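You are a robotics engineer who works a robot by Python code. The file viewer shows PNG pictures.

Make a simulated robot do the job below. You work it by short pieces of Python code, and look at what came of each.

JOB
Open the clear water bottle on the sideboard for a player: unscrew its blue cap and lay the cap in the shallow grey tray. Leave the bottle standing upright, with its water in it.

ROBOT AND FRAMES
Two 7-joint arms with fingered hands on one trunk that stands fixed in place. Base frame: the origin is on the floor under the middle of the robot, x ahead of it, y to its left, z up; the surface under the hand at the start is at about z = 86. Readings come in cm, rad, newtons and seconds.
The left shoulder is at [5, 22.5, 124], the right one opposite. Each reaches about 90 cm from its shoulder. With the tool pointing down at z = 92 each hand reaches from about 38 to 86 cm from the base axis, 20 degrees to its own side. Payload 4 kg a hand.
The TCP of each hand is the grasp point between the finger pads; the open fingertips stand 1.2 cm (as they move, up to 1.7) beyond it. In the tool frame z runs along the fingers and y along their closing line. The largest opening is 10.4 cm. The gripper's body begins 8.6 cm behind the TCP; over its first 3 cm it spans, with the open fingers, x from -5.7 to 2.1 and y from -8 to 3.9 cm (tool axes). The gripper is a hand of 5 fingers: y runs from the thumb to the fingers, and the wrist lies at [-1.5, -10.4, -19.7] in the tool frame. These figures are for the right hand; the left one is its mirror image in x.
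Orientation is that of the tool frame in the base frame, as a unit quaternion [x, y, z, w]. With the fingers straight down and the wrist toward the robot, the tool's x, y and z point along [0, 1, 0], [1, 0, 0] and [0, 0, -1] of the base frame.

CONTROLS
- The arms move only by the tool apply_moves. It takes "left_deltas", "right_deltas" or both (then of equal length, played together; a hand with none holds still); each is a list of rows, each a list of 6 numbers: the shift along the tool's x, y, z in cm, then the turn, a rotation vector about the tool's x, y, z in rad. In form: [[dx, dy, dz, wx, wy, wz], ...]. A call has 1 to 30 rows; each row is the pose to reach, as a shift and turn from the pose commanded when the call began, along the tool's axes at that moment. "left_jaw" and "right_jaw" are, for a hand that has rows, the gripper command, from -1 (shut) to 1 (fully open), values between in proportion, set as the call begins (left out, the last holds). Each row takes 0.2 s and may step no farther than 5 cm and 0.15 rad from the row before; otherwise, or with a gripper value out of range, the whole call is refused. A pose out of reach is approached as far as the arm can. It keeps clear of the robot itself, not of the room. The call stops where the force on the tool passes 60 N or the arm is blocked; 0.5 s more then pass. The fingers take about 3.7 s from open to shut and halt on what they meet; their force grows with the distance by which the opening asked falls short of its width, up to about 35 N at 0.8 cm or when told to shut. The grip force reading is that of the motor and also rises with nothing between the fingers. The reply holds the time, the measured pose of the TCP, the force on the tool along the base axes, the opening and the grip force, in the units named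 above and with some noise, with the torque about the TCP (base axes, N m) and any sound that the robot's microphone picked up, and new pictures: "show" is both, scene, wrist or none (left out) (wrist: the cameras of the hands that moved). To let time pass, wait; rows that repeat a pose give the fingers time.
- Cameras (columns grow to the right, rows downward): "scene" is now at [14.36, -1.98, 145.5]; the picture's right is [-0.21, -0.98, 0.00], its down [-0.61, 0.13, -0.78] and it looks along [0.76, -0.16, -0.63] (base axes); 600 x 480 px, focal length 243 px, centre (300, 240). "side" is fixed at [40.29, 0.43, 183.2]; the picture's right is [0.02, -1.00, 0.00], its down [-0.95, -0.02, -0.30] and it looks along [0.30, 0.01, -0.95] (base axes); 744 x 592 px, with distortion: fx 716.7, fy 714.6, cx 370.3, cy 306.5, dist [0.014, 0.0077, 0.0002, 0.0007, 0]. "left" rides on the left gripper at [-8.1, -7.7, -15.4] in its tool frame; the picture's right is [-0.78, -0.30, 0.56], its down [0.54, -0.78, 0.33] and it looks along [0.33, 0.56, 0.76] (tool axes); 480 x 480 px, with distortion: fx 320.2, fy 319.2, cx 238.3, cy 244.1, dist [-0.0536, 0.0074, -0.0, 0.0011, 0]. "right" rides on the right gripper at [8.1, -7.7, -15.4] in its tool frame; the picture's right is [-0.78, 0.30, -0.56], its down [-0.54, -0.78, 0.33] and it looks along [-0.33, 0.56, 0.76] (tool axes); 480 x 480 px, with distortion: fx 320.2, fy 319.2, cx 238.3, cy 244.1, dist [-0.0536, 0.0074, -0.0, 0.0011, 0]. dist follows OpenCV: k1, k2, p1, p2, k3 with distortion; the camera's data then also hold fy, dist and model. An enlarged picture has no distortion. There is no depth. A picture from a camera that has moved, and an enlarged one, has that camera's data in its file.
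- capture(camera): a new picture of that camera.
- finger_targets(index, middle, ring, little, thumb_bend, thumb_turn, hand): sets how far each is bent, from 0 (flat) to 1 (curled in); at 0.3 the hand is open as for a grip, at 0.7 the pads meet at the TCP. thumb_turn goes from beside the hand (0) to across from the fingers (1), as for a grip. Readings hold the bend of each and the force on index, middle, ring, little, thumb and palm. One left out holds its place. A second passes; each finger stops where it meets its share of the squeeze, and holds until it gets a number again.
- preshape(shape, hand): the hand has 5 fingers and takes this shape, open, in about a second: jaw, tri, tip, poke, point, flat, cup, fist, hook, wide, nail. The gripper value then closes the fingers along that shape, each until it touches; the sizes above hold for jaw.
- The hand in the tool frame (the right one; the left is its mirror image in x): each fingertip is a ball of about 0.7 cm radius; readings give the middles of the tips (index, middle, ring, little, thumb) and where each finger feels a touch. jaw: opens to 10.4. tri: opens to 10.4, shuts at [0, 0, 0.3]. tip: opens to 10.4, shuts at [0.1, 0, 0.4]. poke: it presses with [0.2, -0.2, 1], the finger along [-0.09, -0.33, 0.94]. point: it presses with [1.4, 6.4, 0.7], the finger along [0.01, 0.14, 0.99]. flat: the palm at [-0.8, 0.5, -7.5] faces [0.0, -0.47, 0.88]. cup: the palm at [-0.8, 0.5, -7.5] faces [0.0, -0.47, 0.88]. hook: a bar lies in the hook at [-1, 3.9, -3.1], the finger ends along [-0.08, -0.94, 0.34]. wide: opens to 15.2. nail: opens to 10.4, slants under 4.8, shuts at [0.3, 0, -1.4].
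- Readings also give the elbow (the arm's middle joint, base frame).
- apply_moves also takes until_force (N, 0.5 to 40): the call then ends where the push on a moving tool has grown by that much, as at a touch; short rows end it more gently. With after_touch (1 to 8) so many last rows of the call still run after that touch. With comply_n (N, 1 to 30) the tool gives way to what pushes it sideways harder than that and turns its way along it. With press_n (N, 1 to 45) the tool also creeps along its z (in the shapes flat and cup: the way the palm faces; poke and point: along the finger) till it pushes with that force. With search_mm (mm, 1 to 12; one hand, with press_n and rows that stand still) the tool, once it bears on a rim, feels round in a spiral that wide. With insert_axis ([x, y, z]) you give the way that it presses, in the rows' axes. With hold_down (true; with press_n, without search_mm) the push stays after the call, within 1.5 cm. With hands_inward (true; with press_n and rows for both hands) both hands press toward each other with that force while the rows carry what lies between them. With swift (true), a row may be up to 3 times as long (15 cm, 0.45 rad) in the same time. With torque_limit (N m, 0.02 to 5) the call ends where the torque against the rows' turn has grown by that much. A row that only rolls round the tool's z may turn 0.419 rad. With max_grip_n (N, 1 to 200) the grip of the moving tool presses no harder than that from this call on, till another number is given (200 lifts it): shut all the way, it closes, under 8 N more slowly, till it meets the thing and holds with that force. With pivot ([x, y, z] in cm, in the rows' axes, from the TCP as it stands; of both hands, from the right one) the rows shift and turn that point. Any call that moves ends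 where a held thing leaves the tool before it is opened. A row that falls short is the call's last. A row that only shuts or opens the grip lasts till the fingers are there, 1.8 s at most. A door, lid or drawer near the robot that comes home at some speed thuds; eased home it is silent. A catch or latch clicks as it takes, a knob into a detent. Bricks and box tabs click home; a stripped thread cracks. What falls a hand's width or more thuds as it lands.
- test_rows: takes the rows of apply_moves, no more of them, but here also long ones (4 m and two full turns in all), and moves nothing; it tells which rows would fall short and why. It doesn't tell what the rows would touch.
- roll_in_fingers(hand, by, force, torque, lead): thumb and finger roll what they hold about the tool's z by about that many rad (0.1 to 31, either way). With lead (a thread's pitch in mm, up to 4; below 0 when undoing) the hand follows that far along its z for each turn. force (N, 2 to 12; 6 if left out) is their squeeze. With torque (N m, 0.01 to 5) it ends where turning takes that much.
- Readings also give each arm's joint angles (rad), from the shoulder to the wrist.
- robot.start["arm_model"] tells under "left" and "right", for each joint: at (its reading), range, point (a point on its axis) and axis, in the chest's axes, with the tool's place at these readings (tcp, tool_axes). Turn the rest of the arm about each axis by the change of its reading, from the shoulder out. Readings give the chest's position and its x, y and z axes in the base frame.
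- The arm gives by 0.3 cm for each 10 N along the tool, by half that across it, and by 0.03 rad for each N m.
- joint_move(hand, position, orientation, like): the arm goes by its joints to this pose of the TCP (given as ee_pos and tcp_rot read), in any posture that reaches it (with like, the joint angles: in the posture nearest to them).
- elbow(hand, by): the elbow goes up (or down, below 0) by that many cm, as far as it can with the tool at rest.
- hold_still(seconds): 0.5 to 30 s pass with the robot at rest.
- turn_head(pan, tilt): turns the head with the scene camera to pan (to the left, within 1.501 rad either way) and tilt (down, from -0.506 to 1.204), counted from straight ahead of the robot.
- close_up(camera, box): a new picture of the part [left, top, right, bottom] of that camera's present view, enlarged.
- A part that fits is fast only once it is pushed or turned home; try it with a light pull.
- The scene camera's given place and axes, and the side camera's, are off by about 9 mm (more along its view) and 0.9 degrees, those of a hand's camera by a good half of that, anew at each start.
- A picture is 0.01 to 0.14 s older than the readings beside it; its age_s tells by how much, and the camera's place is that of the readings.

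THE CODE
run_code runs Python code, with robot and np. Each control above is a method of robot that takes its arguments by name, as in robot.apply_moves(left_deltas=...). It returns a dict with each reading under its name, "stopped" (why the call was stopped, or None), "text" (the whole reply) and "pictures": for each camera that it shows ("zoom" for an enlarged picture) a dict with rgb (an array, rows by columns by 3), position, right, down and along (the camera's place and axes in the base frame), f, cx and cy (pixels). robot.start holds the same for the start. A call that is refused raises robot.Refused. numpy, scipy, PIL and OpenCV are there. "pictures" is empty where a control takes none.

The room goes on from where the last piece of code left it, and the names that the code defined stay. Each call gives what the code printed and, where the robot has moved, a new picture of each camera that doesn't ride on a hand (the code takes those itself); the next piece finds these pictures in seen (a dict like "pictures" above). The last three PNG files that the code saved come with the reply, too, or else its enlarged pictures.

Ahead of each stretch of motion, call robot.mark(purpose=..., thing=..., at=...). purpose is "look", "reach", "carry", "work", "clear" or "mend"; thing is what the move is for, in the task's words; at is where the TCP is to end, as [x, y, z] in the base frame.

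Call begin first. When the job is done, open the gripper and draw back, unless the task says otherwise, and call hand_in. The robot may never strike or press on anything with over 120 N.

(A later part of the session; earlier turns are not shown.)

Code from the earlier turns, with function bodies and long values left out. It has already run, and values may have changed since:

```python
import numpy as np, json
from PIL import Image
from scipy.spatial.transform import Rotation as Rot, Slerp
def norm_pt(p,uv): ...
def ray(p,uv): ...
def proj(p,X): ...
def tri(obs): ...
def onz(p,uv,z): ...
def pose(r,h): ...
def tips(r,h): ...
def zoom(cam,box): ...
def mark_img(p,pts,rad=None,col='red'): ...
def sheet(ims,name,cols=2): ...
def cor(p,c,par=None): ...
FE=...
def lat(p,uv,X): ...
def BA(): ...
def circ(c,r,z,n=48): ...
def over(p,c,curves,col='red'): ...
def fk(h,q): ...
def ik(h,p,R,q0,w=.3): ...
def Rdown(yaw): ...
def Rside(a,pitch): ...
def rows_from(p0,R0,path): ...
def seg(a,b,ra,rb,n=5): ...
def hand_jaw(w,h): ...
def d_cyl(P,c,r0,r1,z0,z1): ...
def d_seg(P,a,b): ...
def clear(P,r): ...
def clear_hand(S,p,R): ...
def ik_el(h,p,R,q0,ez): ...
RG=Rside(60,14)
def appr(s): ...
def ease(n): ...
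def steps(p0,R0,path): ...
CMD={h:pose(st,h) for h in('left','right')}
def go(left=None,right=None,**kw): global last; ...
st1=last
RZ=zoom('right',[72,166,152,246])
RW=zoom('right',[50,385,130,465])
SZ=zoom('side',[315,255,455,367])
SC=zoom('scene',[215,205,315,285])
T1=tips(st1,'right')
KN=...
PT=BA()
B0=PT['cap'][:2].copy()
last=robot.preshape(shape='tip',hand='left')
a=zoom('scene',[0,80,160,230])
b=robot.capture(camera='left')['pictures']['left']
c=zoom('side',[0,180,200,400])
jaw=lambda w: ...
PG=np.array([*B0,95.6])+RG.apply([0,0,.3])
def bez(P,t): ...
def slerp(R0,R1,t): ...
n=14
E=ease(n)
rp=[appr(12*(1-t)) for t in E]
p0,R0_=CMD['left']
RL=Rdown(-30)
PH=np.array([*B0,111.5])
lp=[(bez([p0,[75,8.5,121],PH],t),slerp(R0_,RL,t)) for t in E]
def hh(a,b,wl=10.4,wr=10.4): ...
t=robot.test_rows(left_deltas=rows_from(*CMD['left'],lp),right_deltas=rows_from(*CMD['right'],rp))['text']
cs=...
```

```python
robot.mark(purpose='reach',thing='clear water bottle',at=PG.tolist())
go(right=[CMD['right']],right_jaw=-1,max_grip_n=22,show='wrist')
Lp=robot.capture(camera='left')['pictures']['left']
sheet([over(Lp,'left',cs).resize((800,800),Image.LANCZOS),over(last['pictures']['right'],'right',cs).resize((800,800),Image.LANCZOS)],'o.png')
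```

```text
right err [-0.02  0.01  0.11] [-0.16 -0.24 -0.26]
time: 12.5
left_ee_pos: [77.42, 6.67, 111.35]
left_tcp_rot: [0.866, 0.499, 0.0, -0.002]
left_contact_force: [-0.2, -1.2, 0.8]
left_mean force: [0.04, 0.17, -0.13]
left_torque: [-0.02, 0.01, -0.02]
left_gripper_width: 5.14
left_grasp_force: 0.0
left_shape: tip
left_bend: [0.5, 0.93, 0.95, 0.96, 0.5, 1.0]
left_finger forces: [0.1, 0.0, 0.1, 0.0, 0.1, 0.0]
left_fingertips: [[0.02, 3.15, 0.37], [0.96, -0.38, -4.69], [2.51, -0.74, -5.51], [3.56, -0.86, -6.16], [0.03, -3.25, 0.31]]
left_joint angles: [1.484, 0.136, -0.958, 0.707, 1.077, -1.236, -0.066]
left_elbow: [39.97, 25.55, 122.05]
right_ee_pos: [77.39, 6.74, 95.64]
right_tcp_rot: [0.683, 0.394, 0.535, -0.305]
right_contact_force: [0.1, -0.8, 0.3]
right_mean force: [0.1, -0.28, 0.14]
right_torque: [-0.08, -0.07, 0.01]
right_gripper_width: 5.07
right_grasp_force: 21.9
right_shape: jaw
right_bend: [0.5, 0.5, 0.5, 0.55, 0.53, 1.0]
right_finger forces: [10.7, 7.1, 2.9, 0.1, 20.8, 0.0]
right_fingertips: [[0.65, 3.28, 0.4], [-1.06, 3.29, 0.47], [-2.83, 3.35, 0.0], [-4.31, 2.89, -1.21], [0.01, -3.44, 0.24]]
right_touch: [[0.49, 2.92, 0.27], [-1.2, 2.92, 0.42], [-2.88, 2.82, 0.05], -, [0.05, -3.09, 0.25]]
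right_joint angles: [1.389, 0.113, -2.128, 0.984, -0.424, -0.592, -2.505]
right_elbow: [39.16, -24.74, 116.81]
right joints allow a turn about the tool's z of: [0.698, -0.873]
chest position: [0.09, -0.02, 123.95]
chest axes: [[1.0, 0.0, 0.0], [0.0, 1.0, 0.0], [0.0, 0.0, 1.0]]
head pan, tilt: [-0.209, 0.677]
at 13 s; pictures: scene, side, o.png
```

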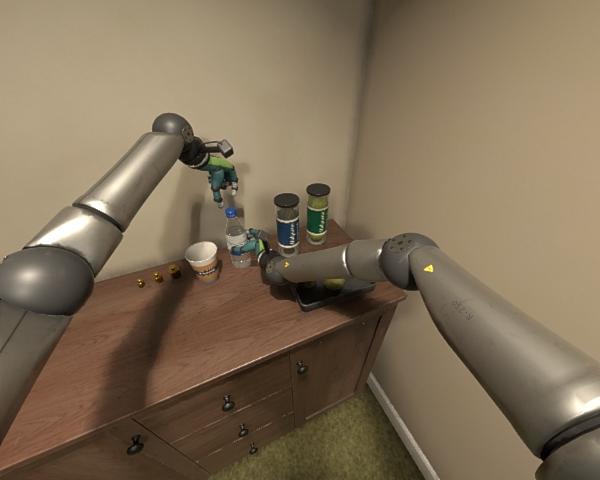

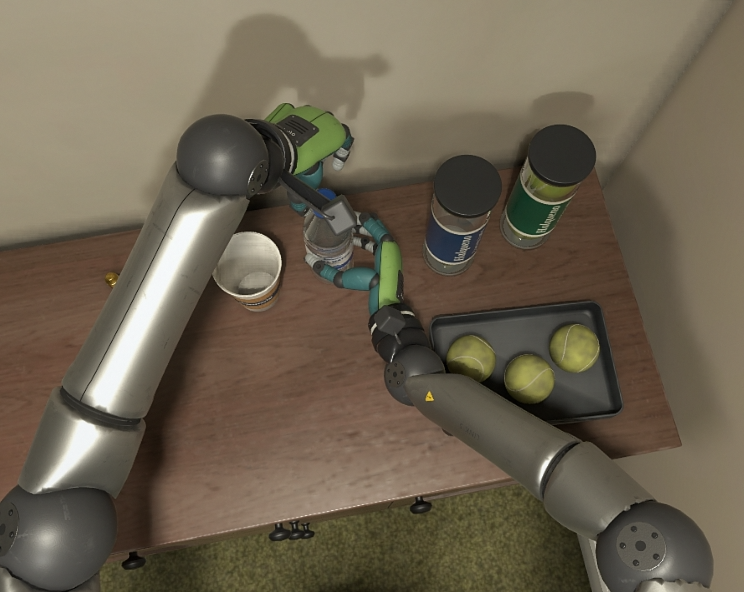

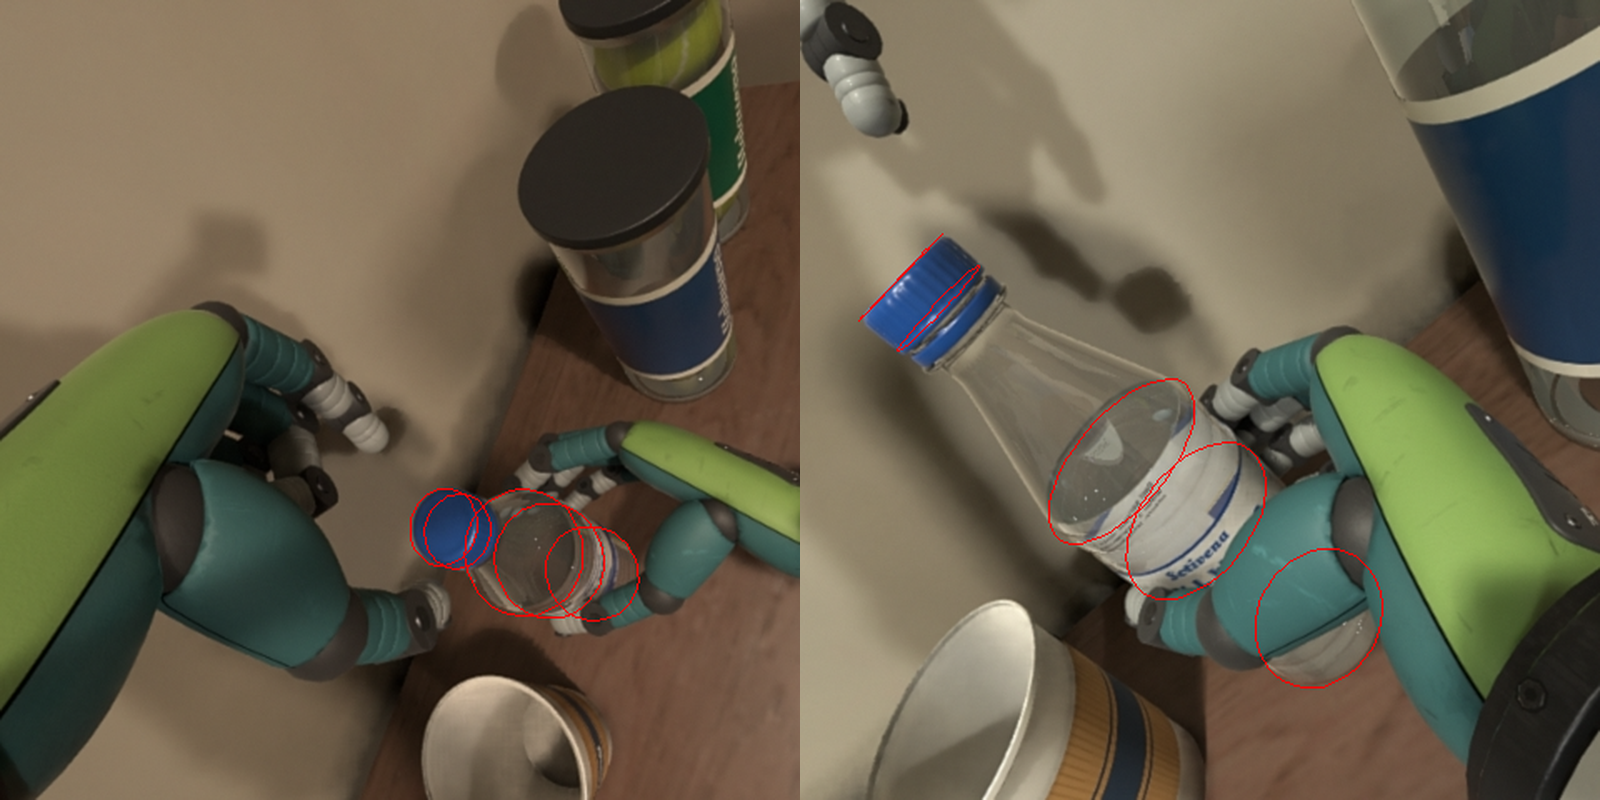

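```python
st2=last
def zoom_at(cam,X,half):
    P=cor(robot.capture(camera=cam)['pictures'][cam],cam);u,v=proj(P,X)[0]
    H,W=P['rgb'].shape[:2];hu=half*W/H
    u=np.clip(u,hu,W-hu);v=np.clip(v,half,H-half)
    return zoom(cam,[u-hu,v-half,u+hu,v+half])
def both(p,c,curves,T):
    q=cor(p,c);q['rgb']=np.array(over(p,c,curves));return mark_img(q,T,.7,'lime')
T2=tips(st2,'left')[[0,4]]
cc=[circ(B0,1.53,107.73),circ(B0,1.53,106.4)]
A1=zoom_at('left',np.array([*B0,108.8]),80);A2=zoom_at('right',np.array([*B0,108.8]),105);A3=zoom_at('scene',np.array([*B0,105]),40);A4=zoom_at('right',np.array([*B0,106.5]),60)
sheet([both(A1,'left',cc,T2).resize((720,720),Image.LANCZOS),both(A2,'right',cc,T2).resize((720,720),Image.LANCZOS),both(A3,'scene',cc,T2),both(A4,'right',cc,T2).resize((720,720),Image.LANCZOS)],'o.png')
```

```text
at 13 s; pictures: o.png
```

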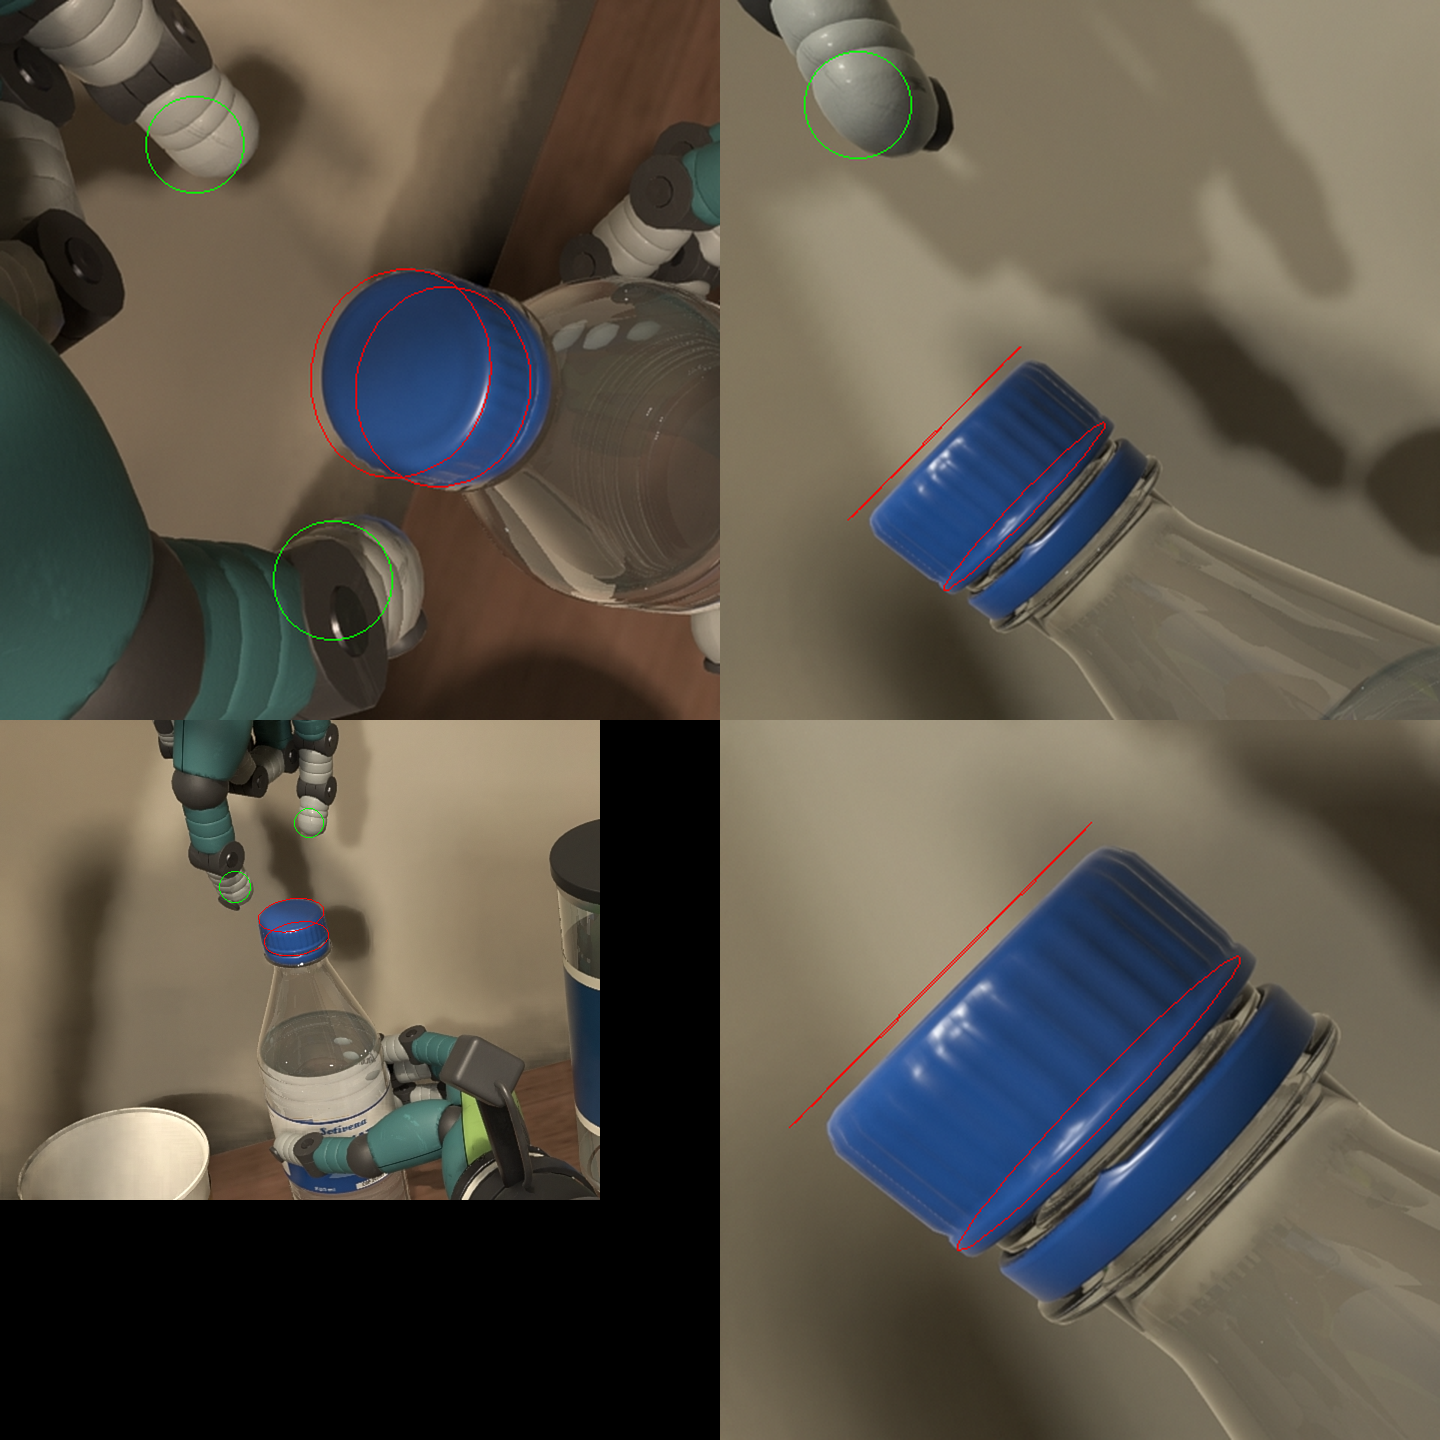

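```python
print('idx',tri([(cor(A1,'left'),(215/1.5,135/1.5)),(cor(A2,'right'),(160/1.5,105/1.5)),(cor(A3,'scene'),(312,101))]),T2[0])
print('cap',tri([(cor(A1,'left'),(406/1.5,372/1.5)),(cor(A4,'right'),(238/1.5,265/1.5)),(cor(A3,'scene'),(291,196))]))
p0,R0_=CMD['left'];err=pose(last,'left')[0]-p0
PC=np.array([*B0,107.3])
lp=[(p0+(PC-err*.8-p0)*t,RL) for t in ease(6)]
robot.mark(purpose='reach',thing='blue cap',at=PC.tolist())
go(left=lp)
def look(name='o.png',z=107):
    T=tips(last,'left')[[0,4]];cc=[circ(B0,1.53,107.6),circ(B0,1.53,106.25)]
    a=zoom_at('left',np.array([*B0,z]),75);b=zoom_at('right',np.array([*B0,z]),80);c=zoom_at('scene',np.array([*B0,101]),42);d=robot.capture(camera='right')['pictures']['right']
    sheet([both(a,'left',cc,T).resize((720,720),Image.LANCZOS),both(b,'right',cc,T).resize((720,720),Image.LANCZOS),both(c,'scene',cc,T),Image.fromarray(d['rgb']).resize((720,720),Image.LANCZOS)],name)
    return a,b,c,d
V0=look()
```

```text
idx (array([ 80.17,   4.9 , 110.87]), [0.13, 0.07, 0.17]) [ 80.15   5.11 110.97]
cap (array([ 77.22,   6.47, 107.64]), [0.05, 0.03, 0.07])
left err [-0.02  0.16 -0.14] [0.2  0.11 0.  ]
time: 14.0
left_ee_pos: [77.13, 6.49, 107.28]
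left_tcp_rot: [0.866, 0.5, 0.0, -0.002]
left_contact_force: [0.8, 0.4, -0.5]
left_torque: [-0.03, 0.04, 0.02]
left_gripper_width: 5.14
left_grasp_force: 0.1
left_shape: tip
left_bend: [0.5, 0.93, 0.95, 0.96, 0.5, 1.0]
left_finger forces: [0.0, 0.0, 0.0, 0.0, 0.0, 0.0]
left_fingertips: [[0.02, 3.15, 0.37], [0.96, -0.38, -4.69], [2.51, -0.74, -5.51], [3.56, -0.86, -6.16], [0.03, -3.25, 0.31]]
left_joint angles: [1.41, 0.154, -0.963, 0.756, 1.051, -1.19, -0.049]
left_elbow: [39.63, 26.28, 119.8]
right_ee_pos: [77.39, 6.74, 95.64]
right_tcp_rot: [0.683, 0.394, 0.535, -0.305]
right_contact_force: [0.5, 0.1, 0.5]
right_torque: [-0.06, -0.12, -0.05]
right_gripper_width: 4.98
right_grasp_force: 22.5
right_shape: jaw
right_bend: [0.5, 0.5, 0.5, 0.55, 0.54, 1.0]
right_finger forces: [10.8, 7.0, 2.9, 0.1, 20.9, 0.0]
right_fingertips: [[0.65, 3.28, 0.4], [-1.06, 3.29, 0.47], [-2.83, 3.35, 0.0], [-4.31, 2.89, -1.21], [-0.02, -3.59, 0.28]]
right_touch: [[0.52, 2.86, 0.23], [-1.15, 2.87, 0.44], [-2.78, 2.84, -0.06], -, [0.0, -3.06, 0.32]]
right_joint angles: [1.389, 0.113, -2.128, 0.984, -0.422, -0.592, -2.506]
right_elbow: [39.16, -24.74, 116.81]
left joints allow a turn about the tool's z of: [0.349, -1.222]
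chest position: [0.09, -0.02, 123.95]
chest axes: [[1.0, 0.0, 0.0], [0.0, 1.0, 0.0], [0.0, 0.0, 1.0]]
head pan, tilt: [-0.209, 0.677]
at 14 s; pictures: scene, side, o.png
```

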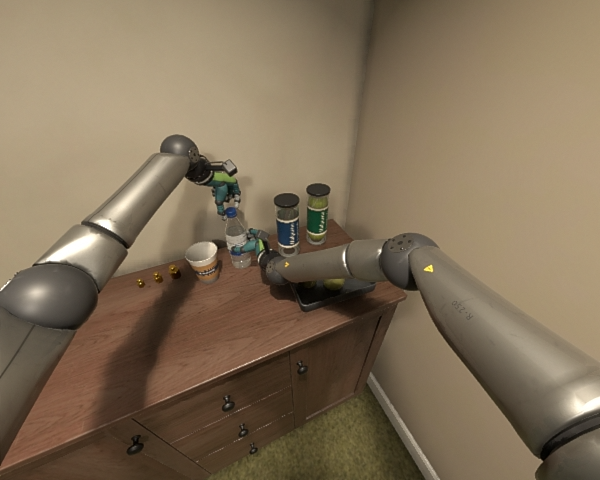

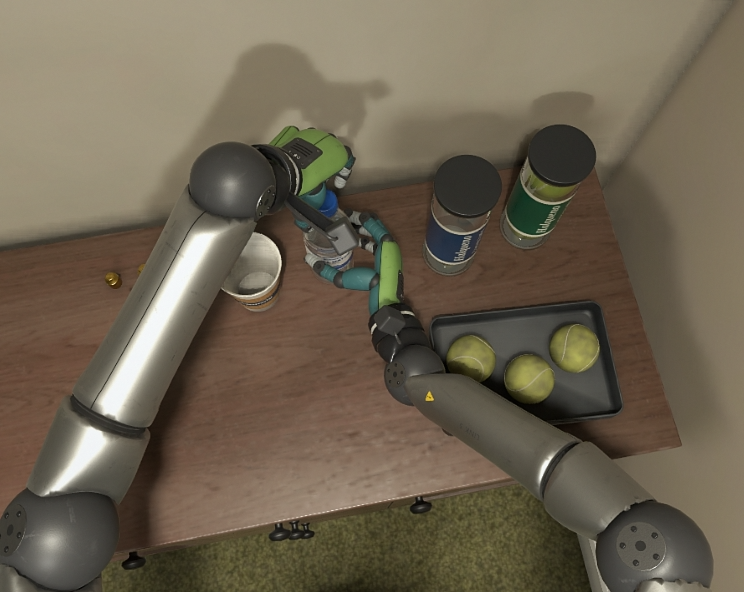

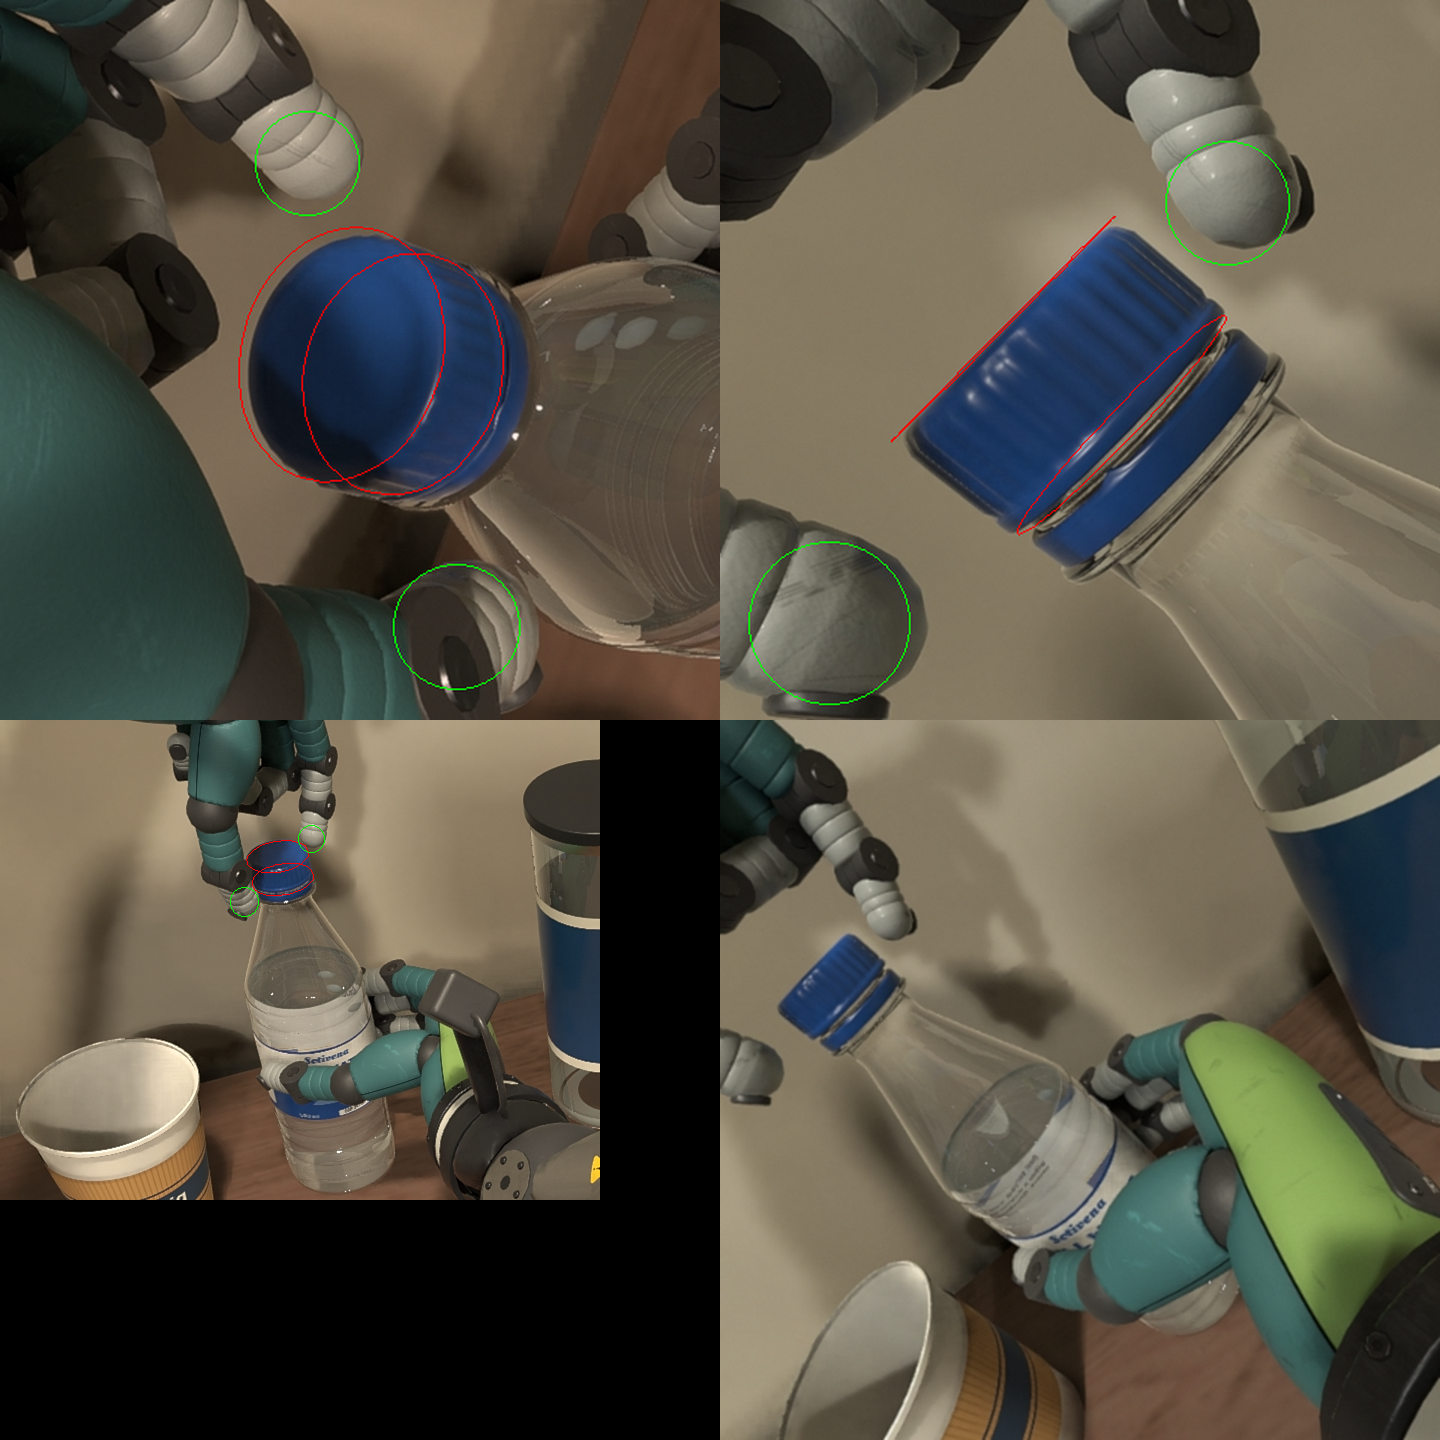

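```python
robot.mark(purpose='reach',thing='blue cap',at=PC.tolist())
go(left=[CMD['left']],left_jaw=-1,max_grip_n=30)
V1=look()
```

```text
left err [ 0.06  0.1  -0.14] [0.14 0.21 0.  ]
time: 15.9
left_ee_pos: [77.21, 6.43, 107.28]
left_tcp_rot: [0.866, 0.5, -0.001, -0.002]
left_contact_force: [-0.7, -0.4, -0.1]
left_mean force: [0.11, -0.08, -0.04]
left_torque: [-0.03, -0.04, -0.02]
left_gripper_width: 2.41
left_grasp_force: 30.2
left_shape: tip
left_bend: [0.6, 0.96, 0.98, 0.99, 0.6, 1.0]
left_finger forces: [27.2, 0.1, 0.0, 0.0, 26.9, 0.0]
left_fingertips: [[-0.02, 2.0, 0.38], [0.9, -0.29, -5.18], [2.47, -0.66, -5.98], [3.58, -0.77, -6.58], [-0.13, -1.85, 0.21]]
left_touch: [[0.0, 1.67, 0.31], -, -, -, [0.0, -1.36, 0.16]]
left_joint angles: [1.41, 0.154, -0.963, 0.757, 1.051, -1.189, -0.047]
left_elbow: [39.63, 26.28, 119.8]
right_ee_pos: [77.64, 6.69, 95.59]
right_tcp_rot: [0.683, 0.394, 0.535, -0.305]
right_contact_force: [1.3, 0.0, -0.2]
right_mean force: [0.47, -0.11, 0.28]
right_torque: [-0.02, -0.07, -0.03]
right_gripper_width: 4.94
right_grasp_force: 22.2
right_shape: jaw
right_bend: [0.5, 0.5, 0.51, 0.55, 0.54, 1.0]
right_finger forces: [11.7, 6.8, 3.4, 0.0, 20.9, 0.1]
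right_fingertips: [[0.65, 3.28, 0.4], [-1.06, 3.29, 0.47], [-2.74, 3.32, -0.04], [-4.31, 2.89, -1.21], [-0.02, -3.59, 0.28]]
right_touch: [[0.53, 2.9, 0.3], [-1.13, 2.9, 0.43], [-2.78, 2.81, -0.04], -, [0.07, -3.09, 0.37]]
right_joint angles: [1.388, 0.112, -2.128, 0.981, -0.422, -0.592, -2.506]
right_elbow: [39.23, -24.73, 116.51]
left joints allow a turn about the tool's z of: [0.349, -1.222]
chest position: [0.1, -0.02, 123.95]
chest axes: [[1.0, 0.0, -0.0001], [0.0, 1.0, 0.0], [0.0001, 0.0, 1.0]]
head pan, tilt: [-0.209, 0.677]
at 16 s; pictures: scene, side, o.png
```

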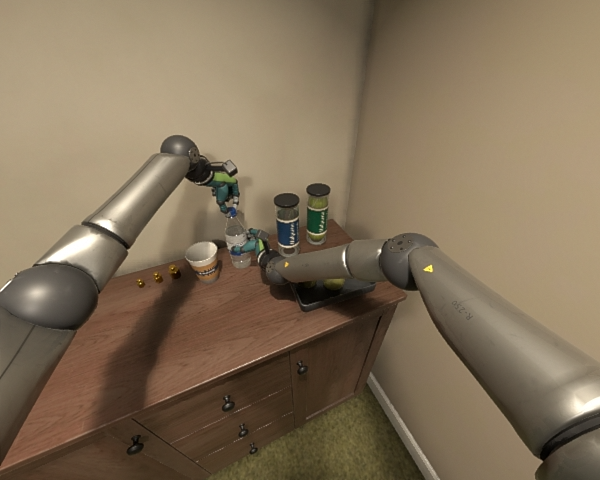

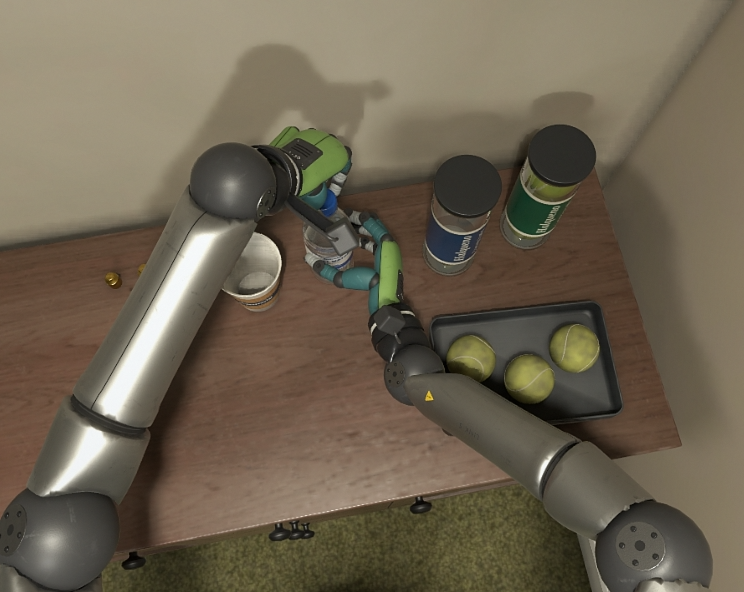

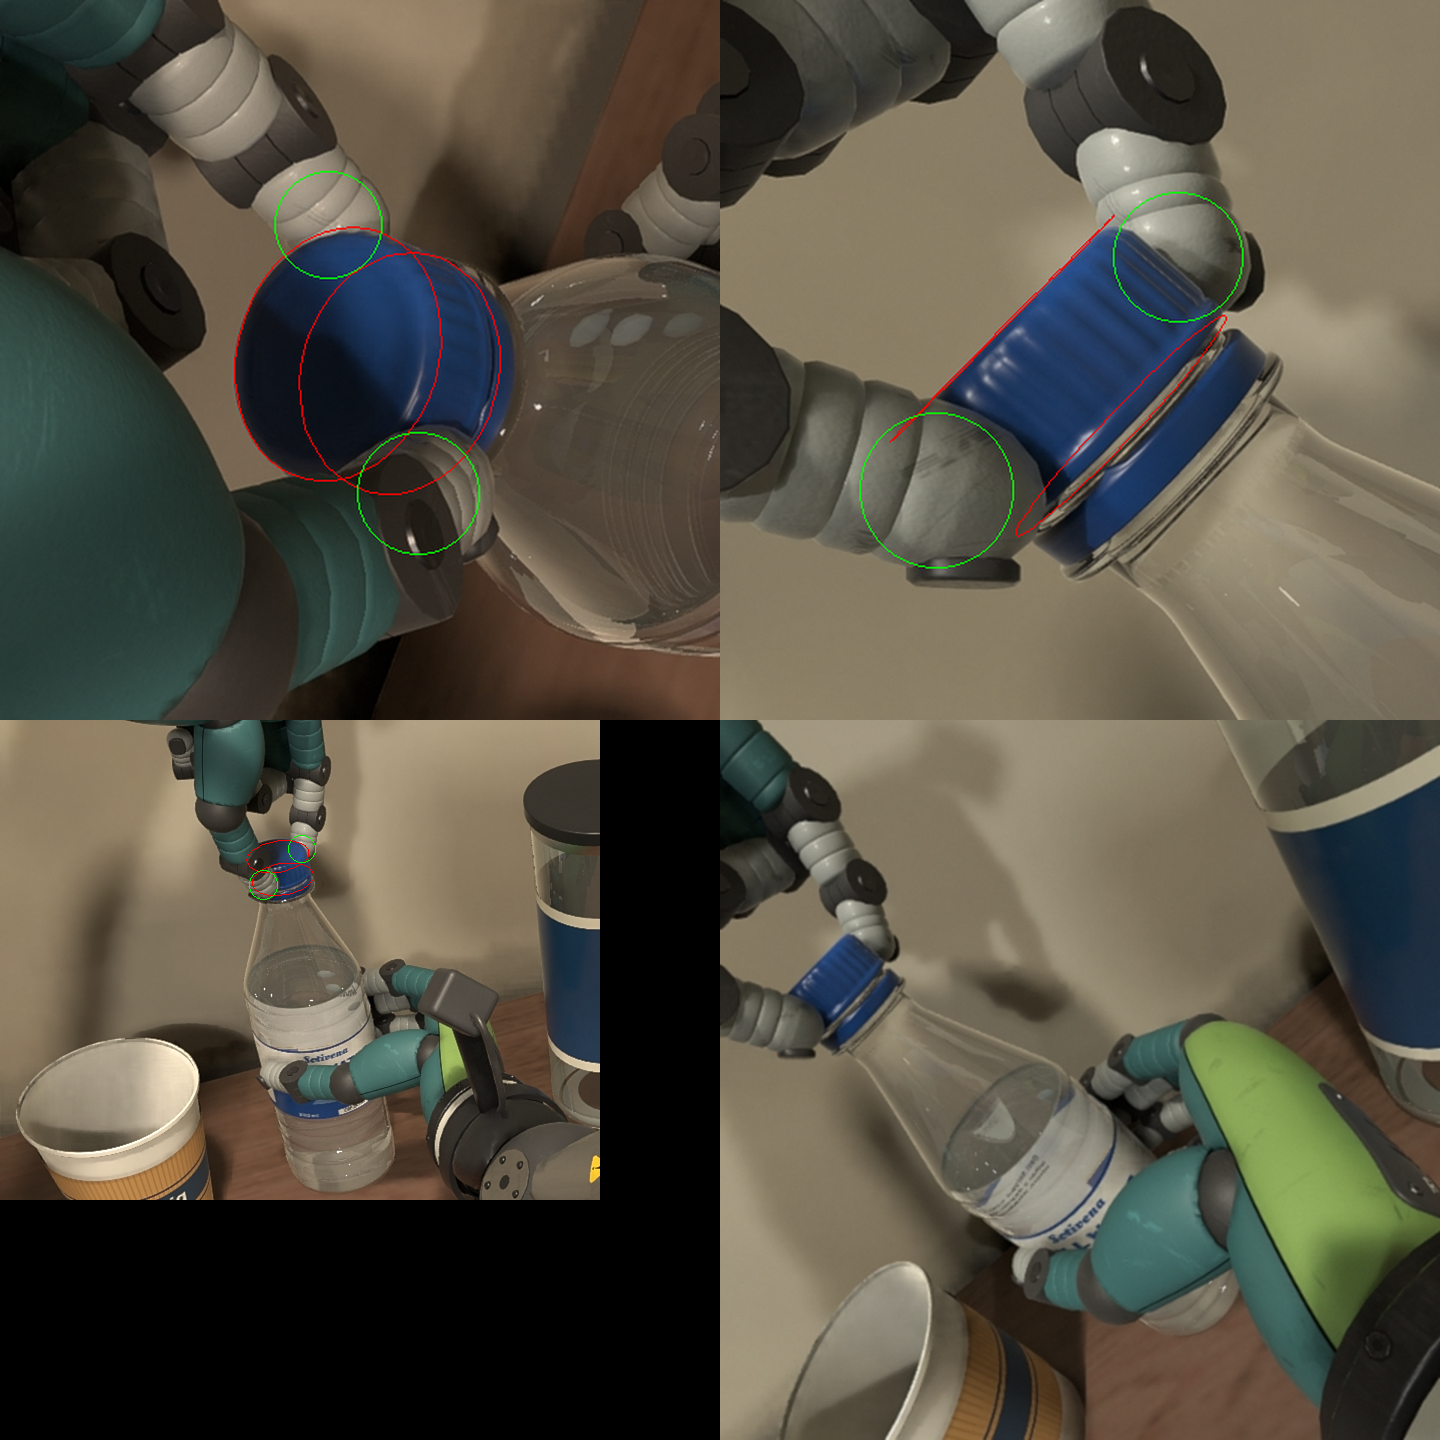

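```python
p0,R0_=CMD['left'];ax=p0+R0_.apply([0,.1,0])
lp=[]
for t in ease(12):
    R=Rdown(-30+50*t);lp.append((ax-R.apply([0,.1,0])+[0,0,.04*t],R))
print(steps(p0,R0_,lp),[hh(a,CMD['right'],3,6) for a in lp[::3]])
t=robot.test_rows(left_deltas=rows_from(p0,R0_,lp))['text'];print(t)
if t.startswith('every'):
    robot.mark(purpose='work',thing='blue cap',at=lp[-1][0].tolist())
    go(left=lp,torque_limit=1.2)
    V2=look()
```

```text
(np.float64(0.01), 0.091) [8.4, 8.5, 8.4, 8.2]
every row is in reach
left fingertips at the last pose, as now bent (base frame): [[79.1, 7.0, 107.0], [76.6, 7.0, 112.6], [75.7, 8.4, 113.4], [75.2, 9.4, 114.0], [75.5, 5.6, 107.2]]
left err [0.09 0.08 0.13] [ 0.16  0.03 -0.62]
time: 19.1
left_ee_pos: [77.23, 6.32, 107.59]
left_tcp_rot: [0.578, 0.816, 0.001, -0.001]
left_contact_force: [0.4, -1.1, 1.0]
left_torque: [-0.06, 0.02, -0.03]
left_gripper_width: 0.0
left_grasp_force: 30.0
left_shape: tip
left_bend: [0.69, 0.93, 0.95, 0.96, 0.7, 1.0]
left_finger forces: [0.0, 0.0, 0.0, 0.0, 0.0, 0.1]
left_fingertips: [[-0.16, 0.55, 0.41], [0.98, -0.31, -4.71], [2.51, -0.65, -5.44], [3.57, -0.85, -6.19], [0.05, -0.33, 0.35]]
left_joint angles: [1.457, 0.045, -1.121, 0.763, 0.627, -1.417, 0.97]
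left_elbow: [39.8, 22.15, 121.04]
right_ee_pos: [77.57, 6.77, 95.48]
right_tcp_rot: [0.683, 0.394, 0.535, -0.305]
right_contact_force: [-0.1, 1.2, 1.2]
right_torque: [-0.11, -0.14, -0.01]
right_gripper_width: 4.87
right_grasp_force: 21.8
right_shape: jaw
right_bend: [0.51, 0.51, 0.51, 0.56, 0.54, 1.0]
right_finger forces: [10.7, 5.8, 2.6, 0.1, 20.0, 0.1]
right_fingertips: [[0.62, 3.23, 0.44], [-1.14, 3.19, 0.41], [-2.76, 3.28, -0.06], [-4.29, 2.7, -1.19], [0.01, -3.71, 0.32]]
right_touch: [[0.65, 2.76, 0.36], [-1.01, 2.83, 0.45], [-2.81, 2.79, -0.06], -, [-0.03, -3.18, 0.24]]
right_joint angles: [1.386, 0.112, -2.128, 0.979, -0.424, -0.592, -2.505]
right_elbow: [39.33, -24.69, 116.65]
left joints allow a turn about the tool's z of: [1.222, -0.349]
chest position: [0.1, -0.03, 123.95]
chest axes: [[1.0, -0.0001, -0.0001], [0.0001, 1.0, 0.0], [0.0001, 0.0, 1.0]]
head pan, tilt: [-0.209, 0.677]
stopped in row 12 (left hand): the held thing left the tool; the commanded pose is now the measured one
at 19 s; pictures: scene, side, o.png
```

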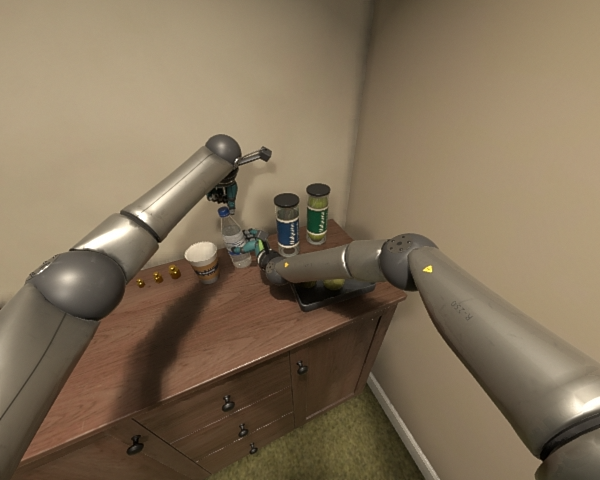

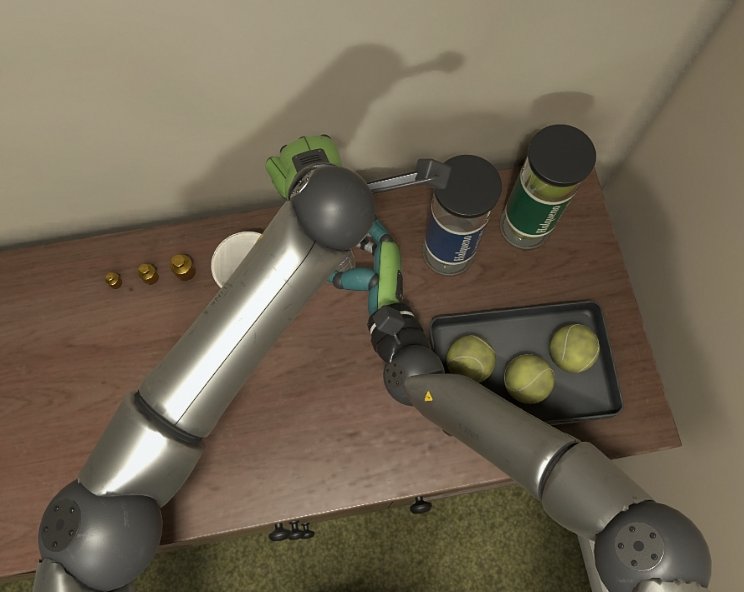

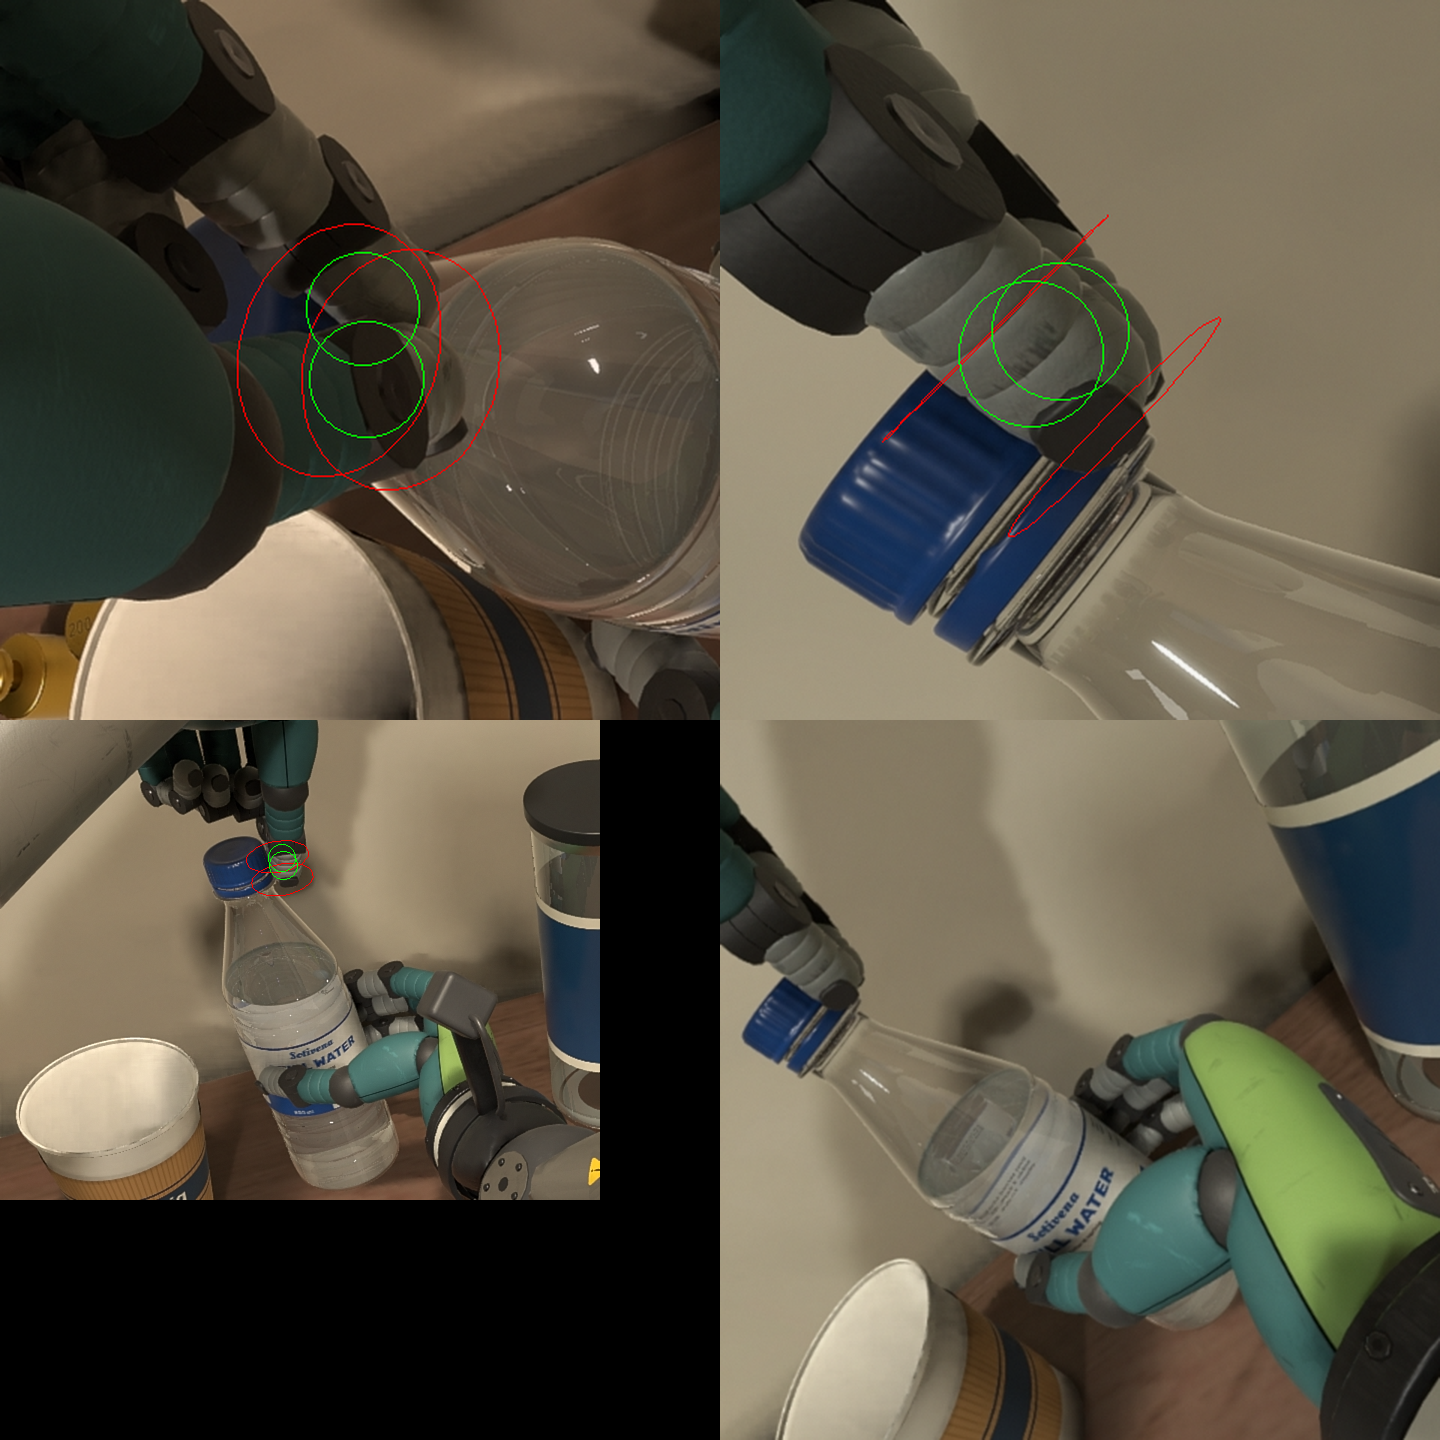

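```python
st3=last
a=zoom_at('scene',np.array([*B0,97]),42);b=robot.capture(camera='right')['pictures']['right'];c=robot.capture(camera='left')['pictures']['left']
M3=(a,b,c)
cs=[circ(B0,1.53,107.6),circ(B0,3.2,86.6),circ(B0,3.2,99.5),circ(B0,3.2,96.5),circ(PT['cup'],4.55,96.9)]
over(a,'scene',cs).resize((1200,960),Image.LANCZOS).save('s.png')
over(b,'right',cs).resize((960,960),Image.LANCZOS).save('r.png')
over(c,'left',cs).resize((960,960),Image.LANCZOS).save('l.png')
```

```text
at 19 s; pictures: s.png, r.png, l.png
```

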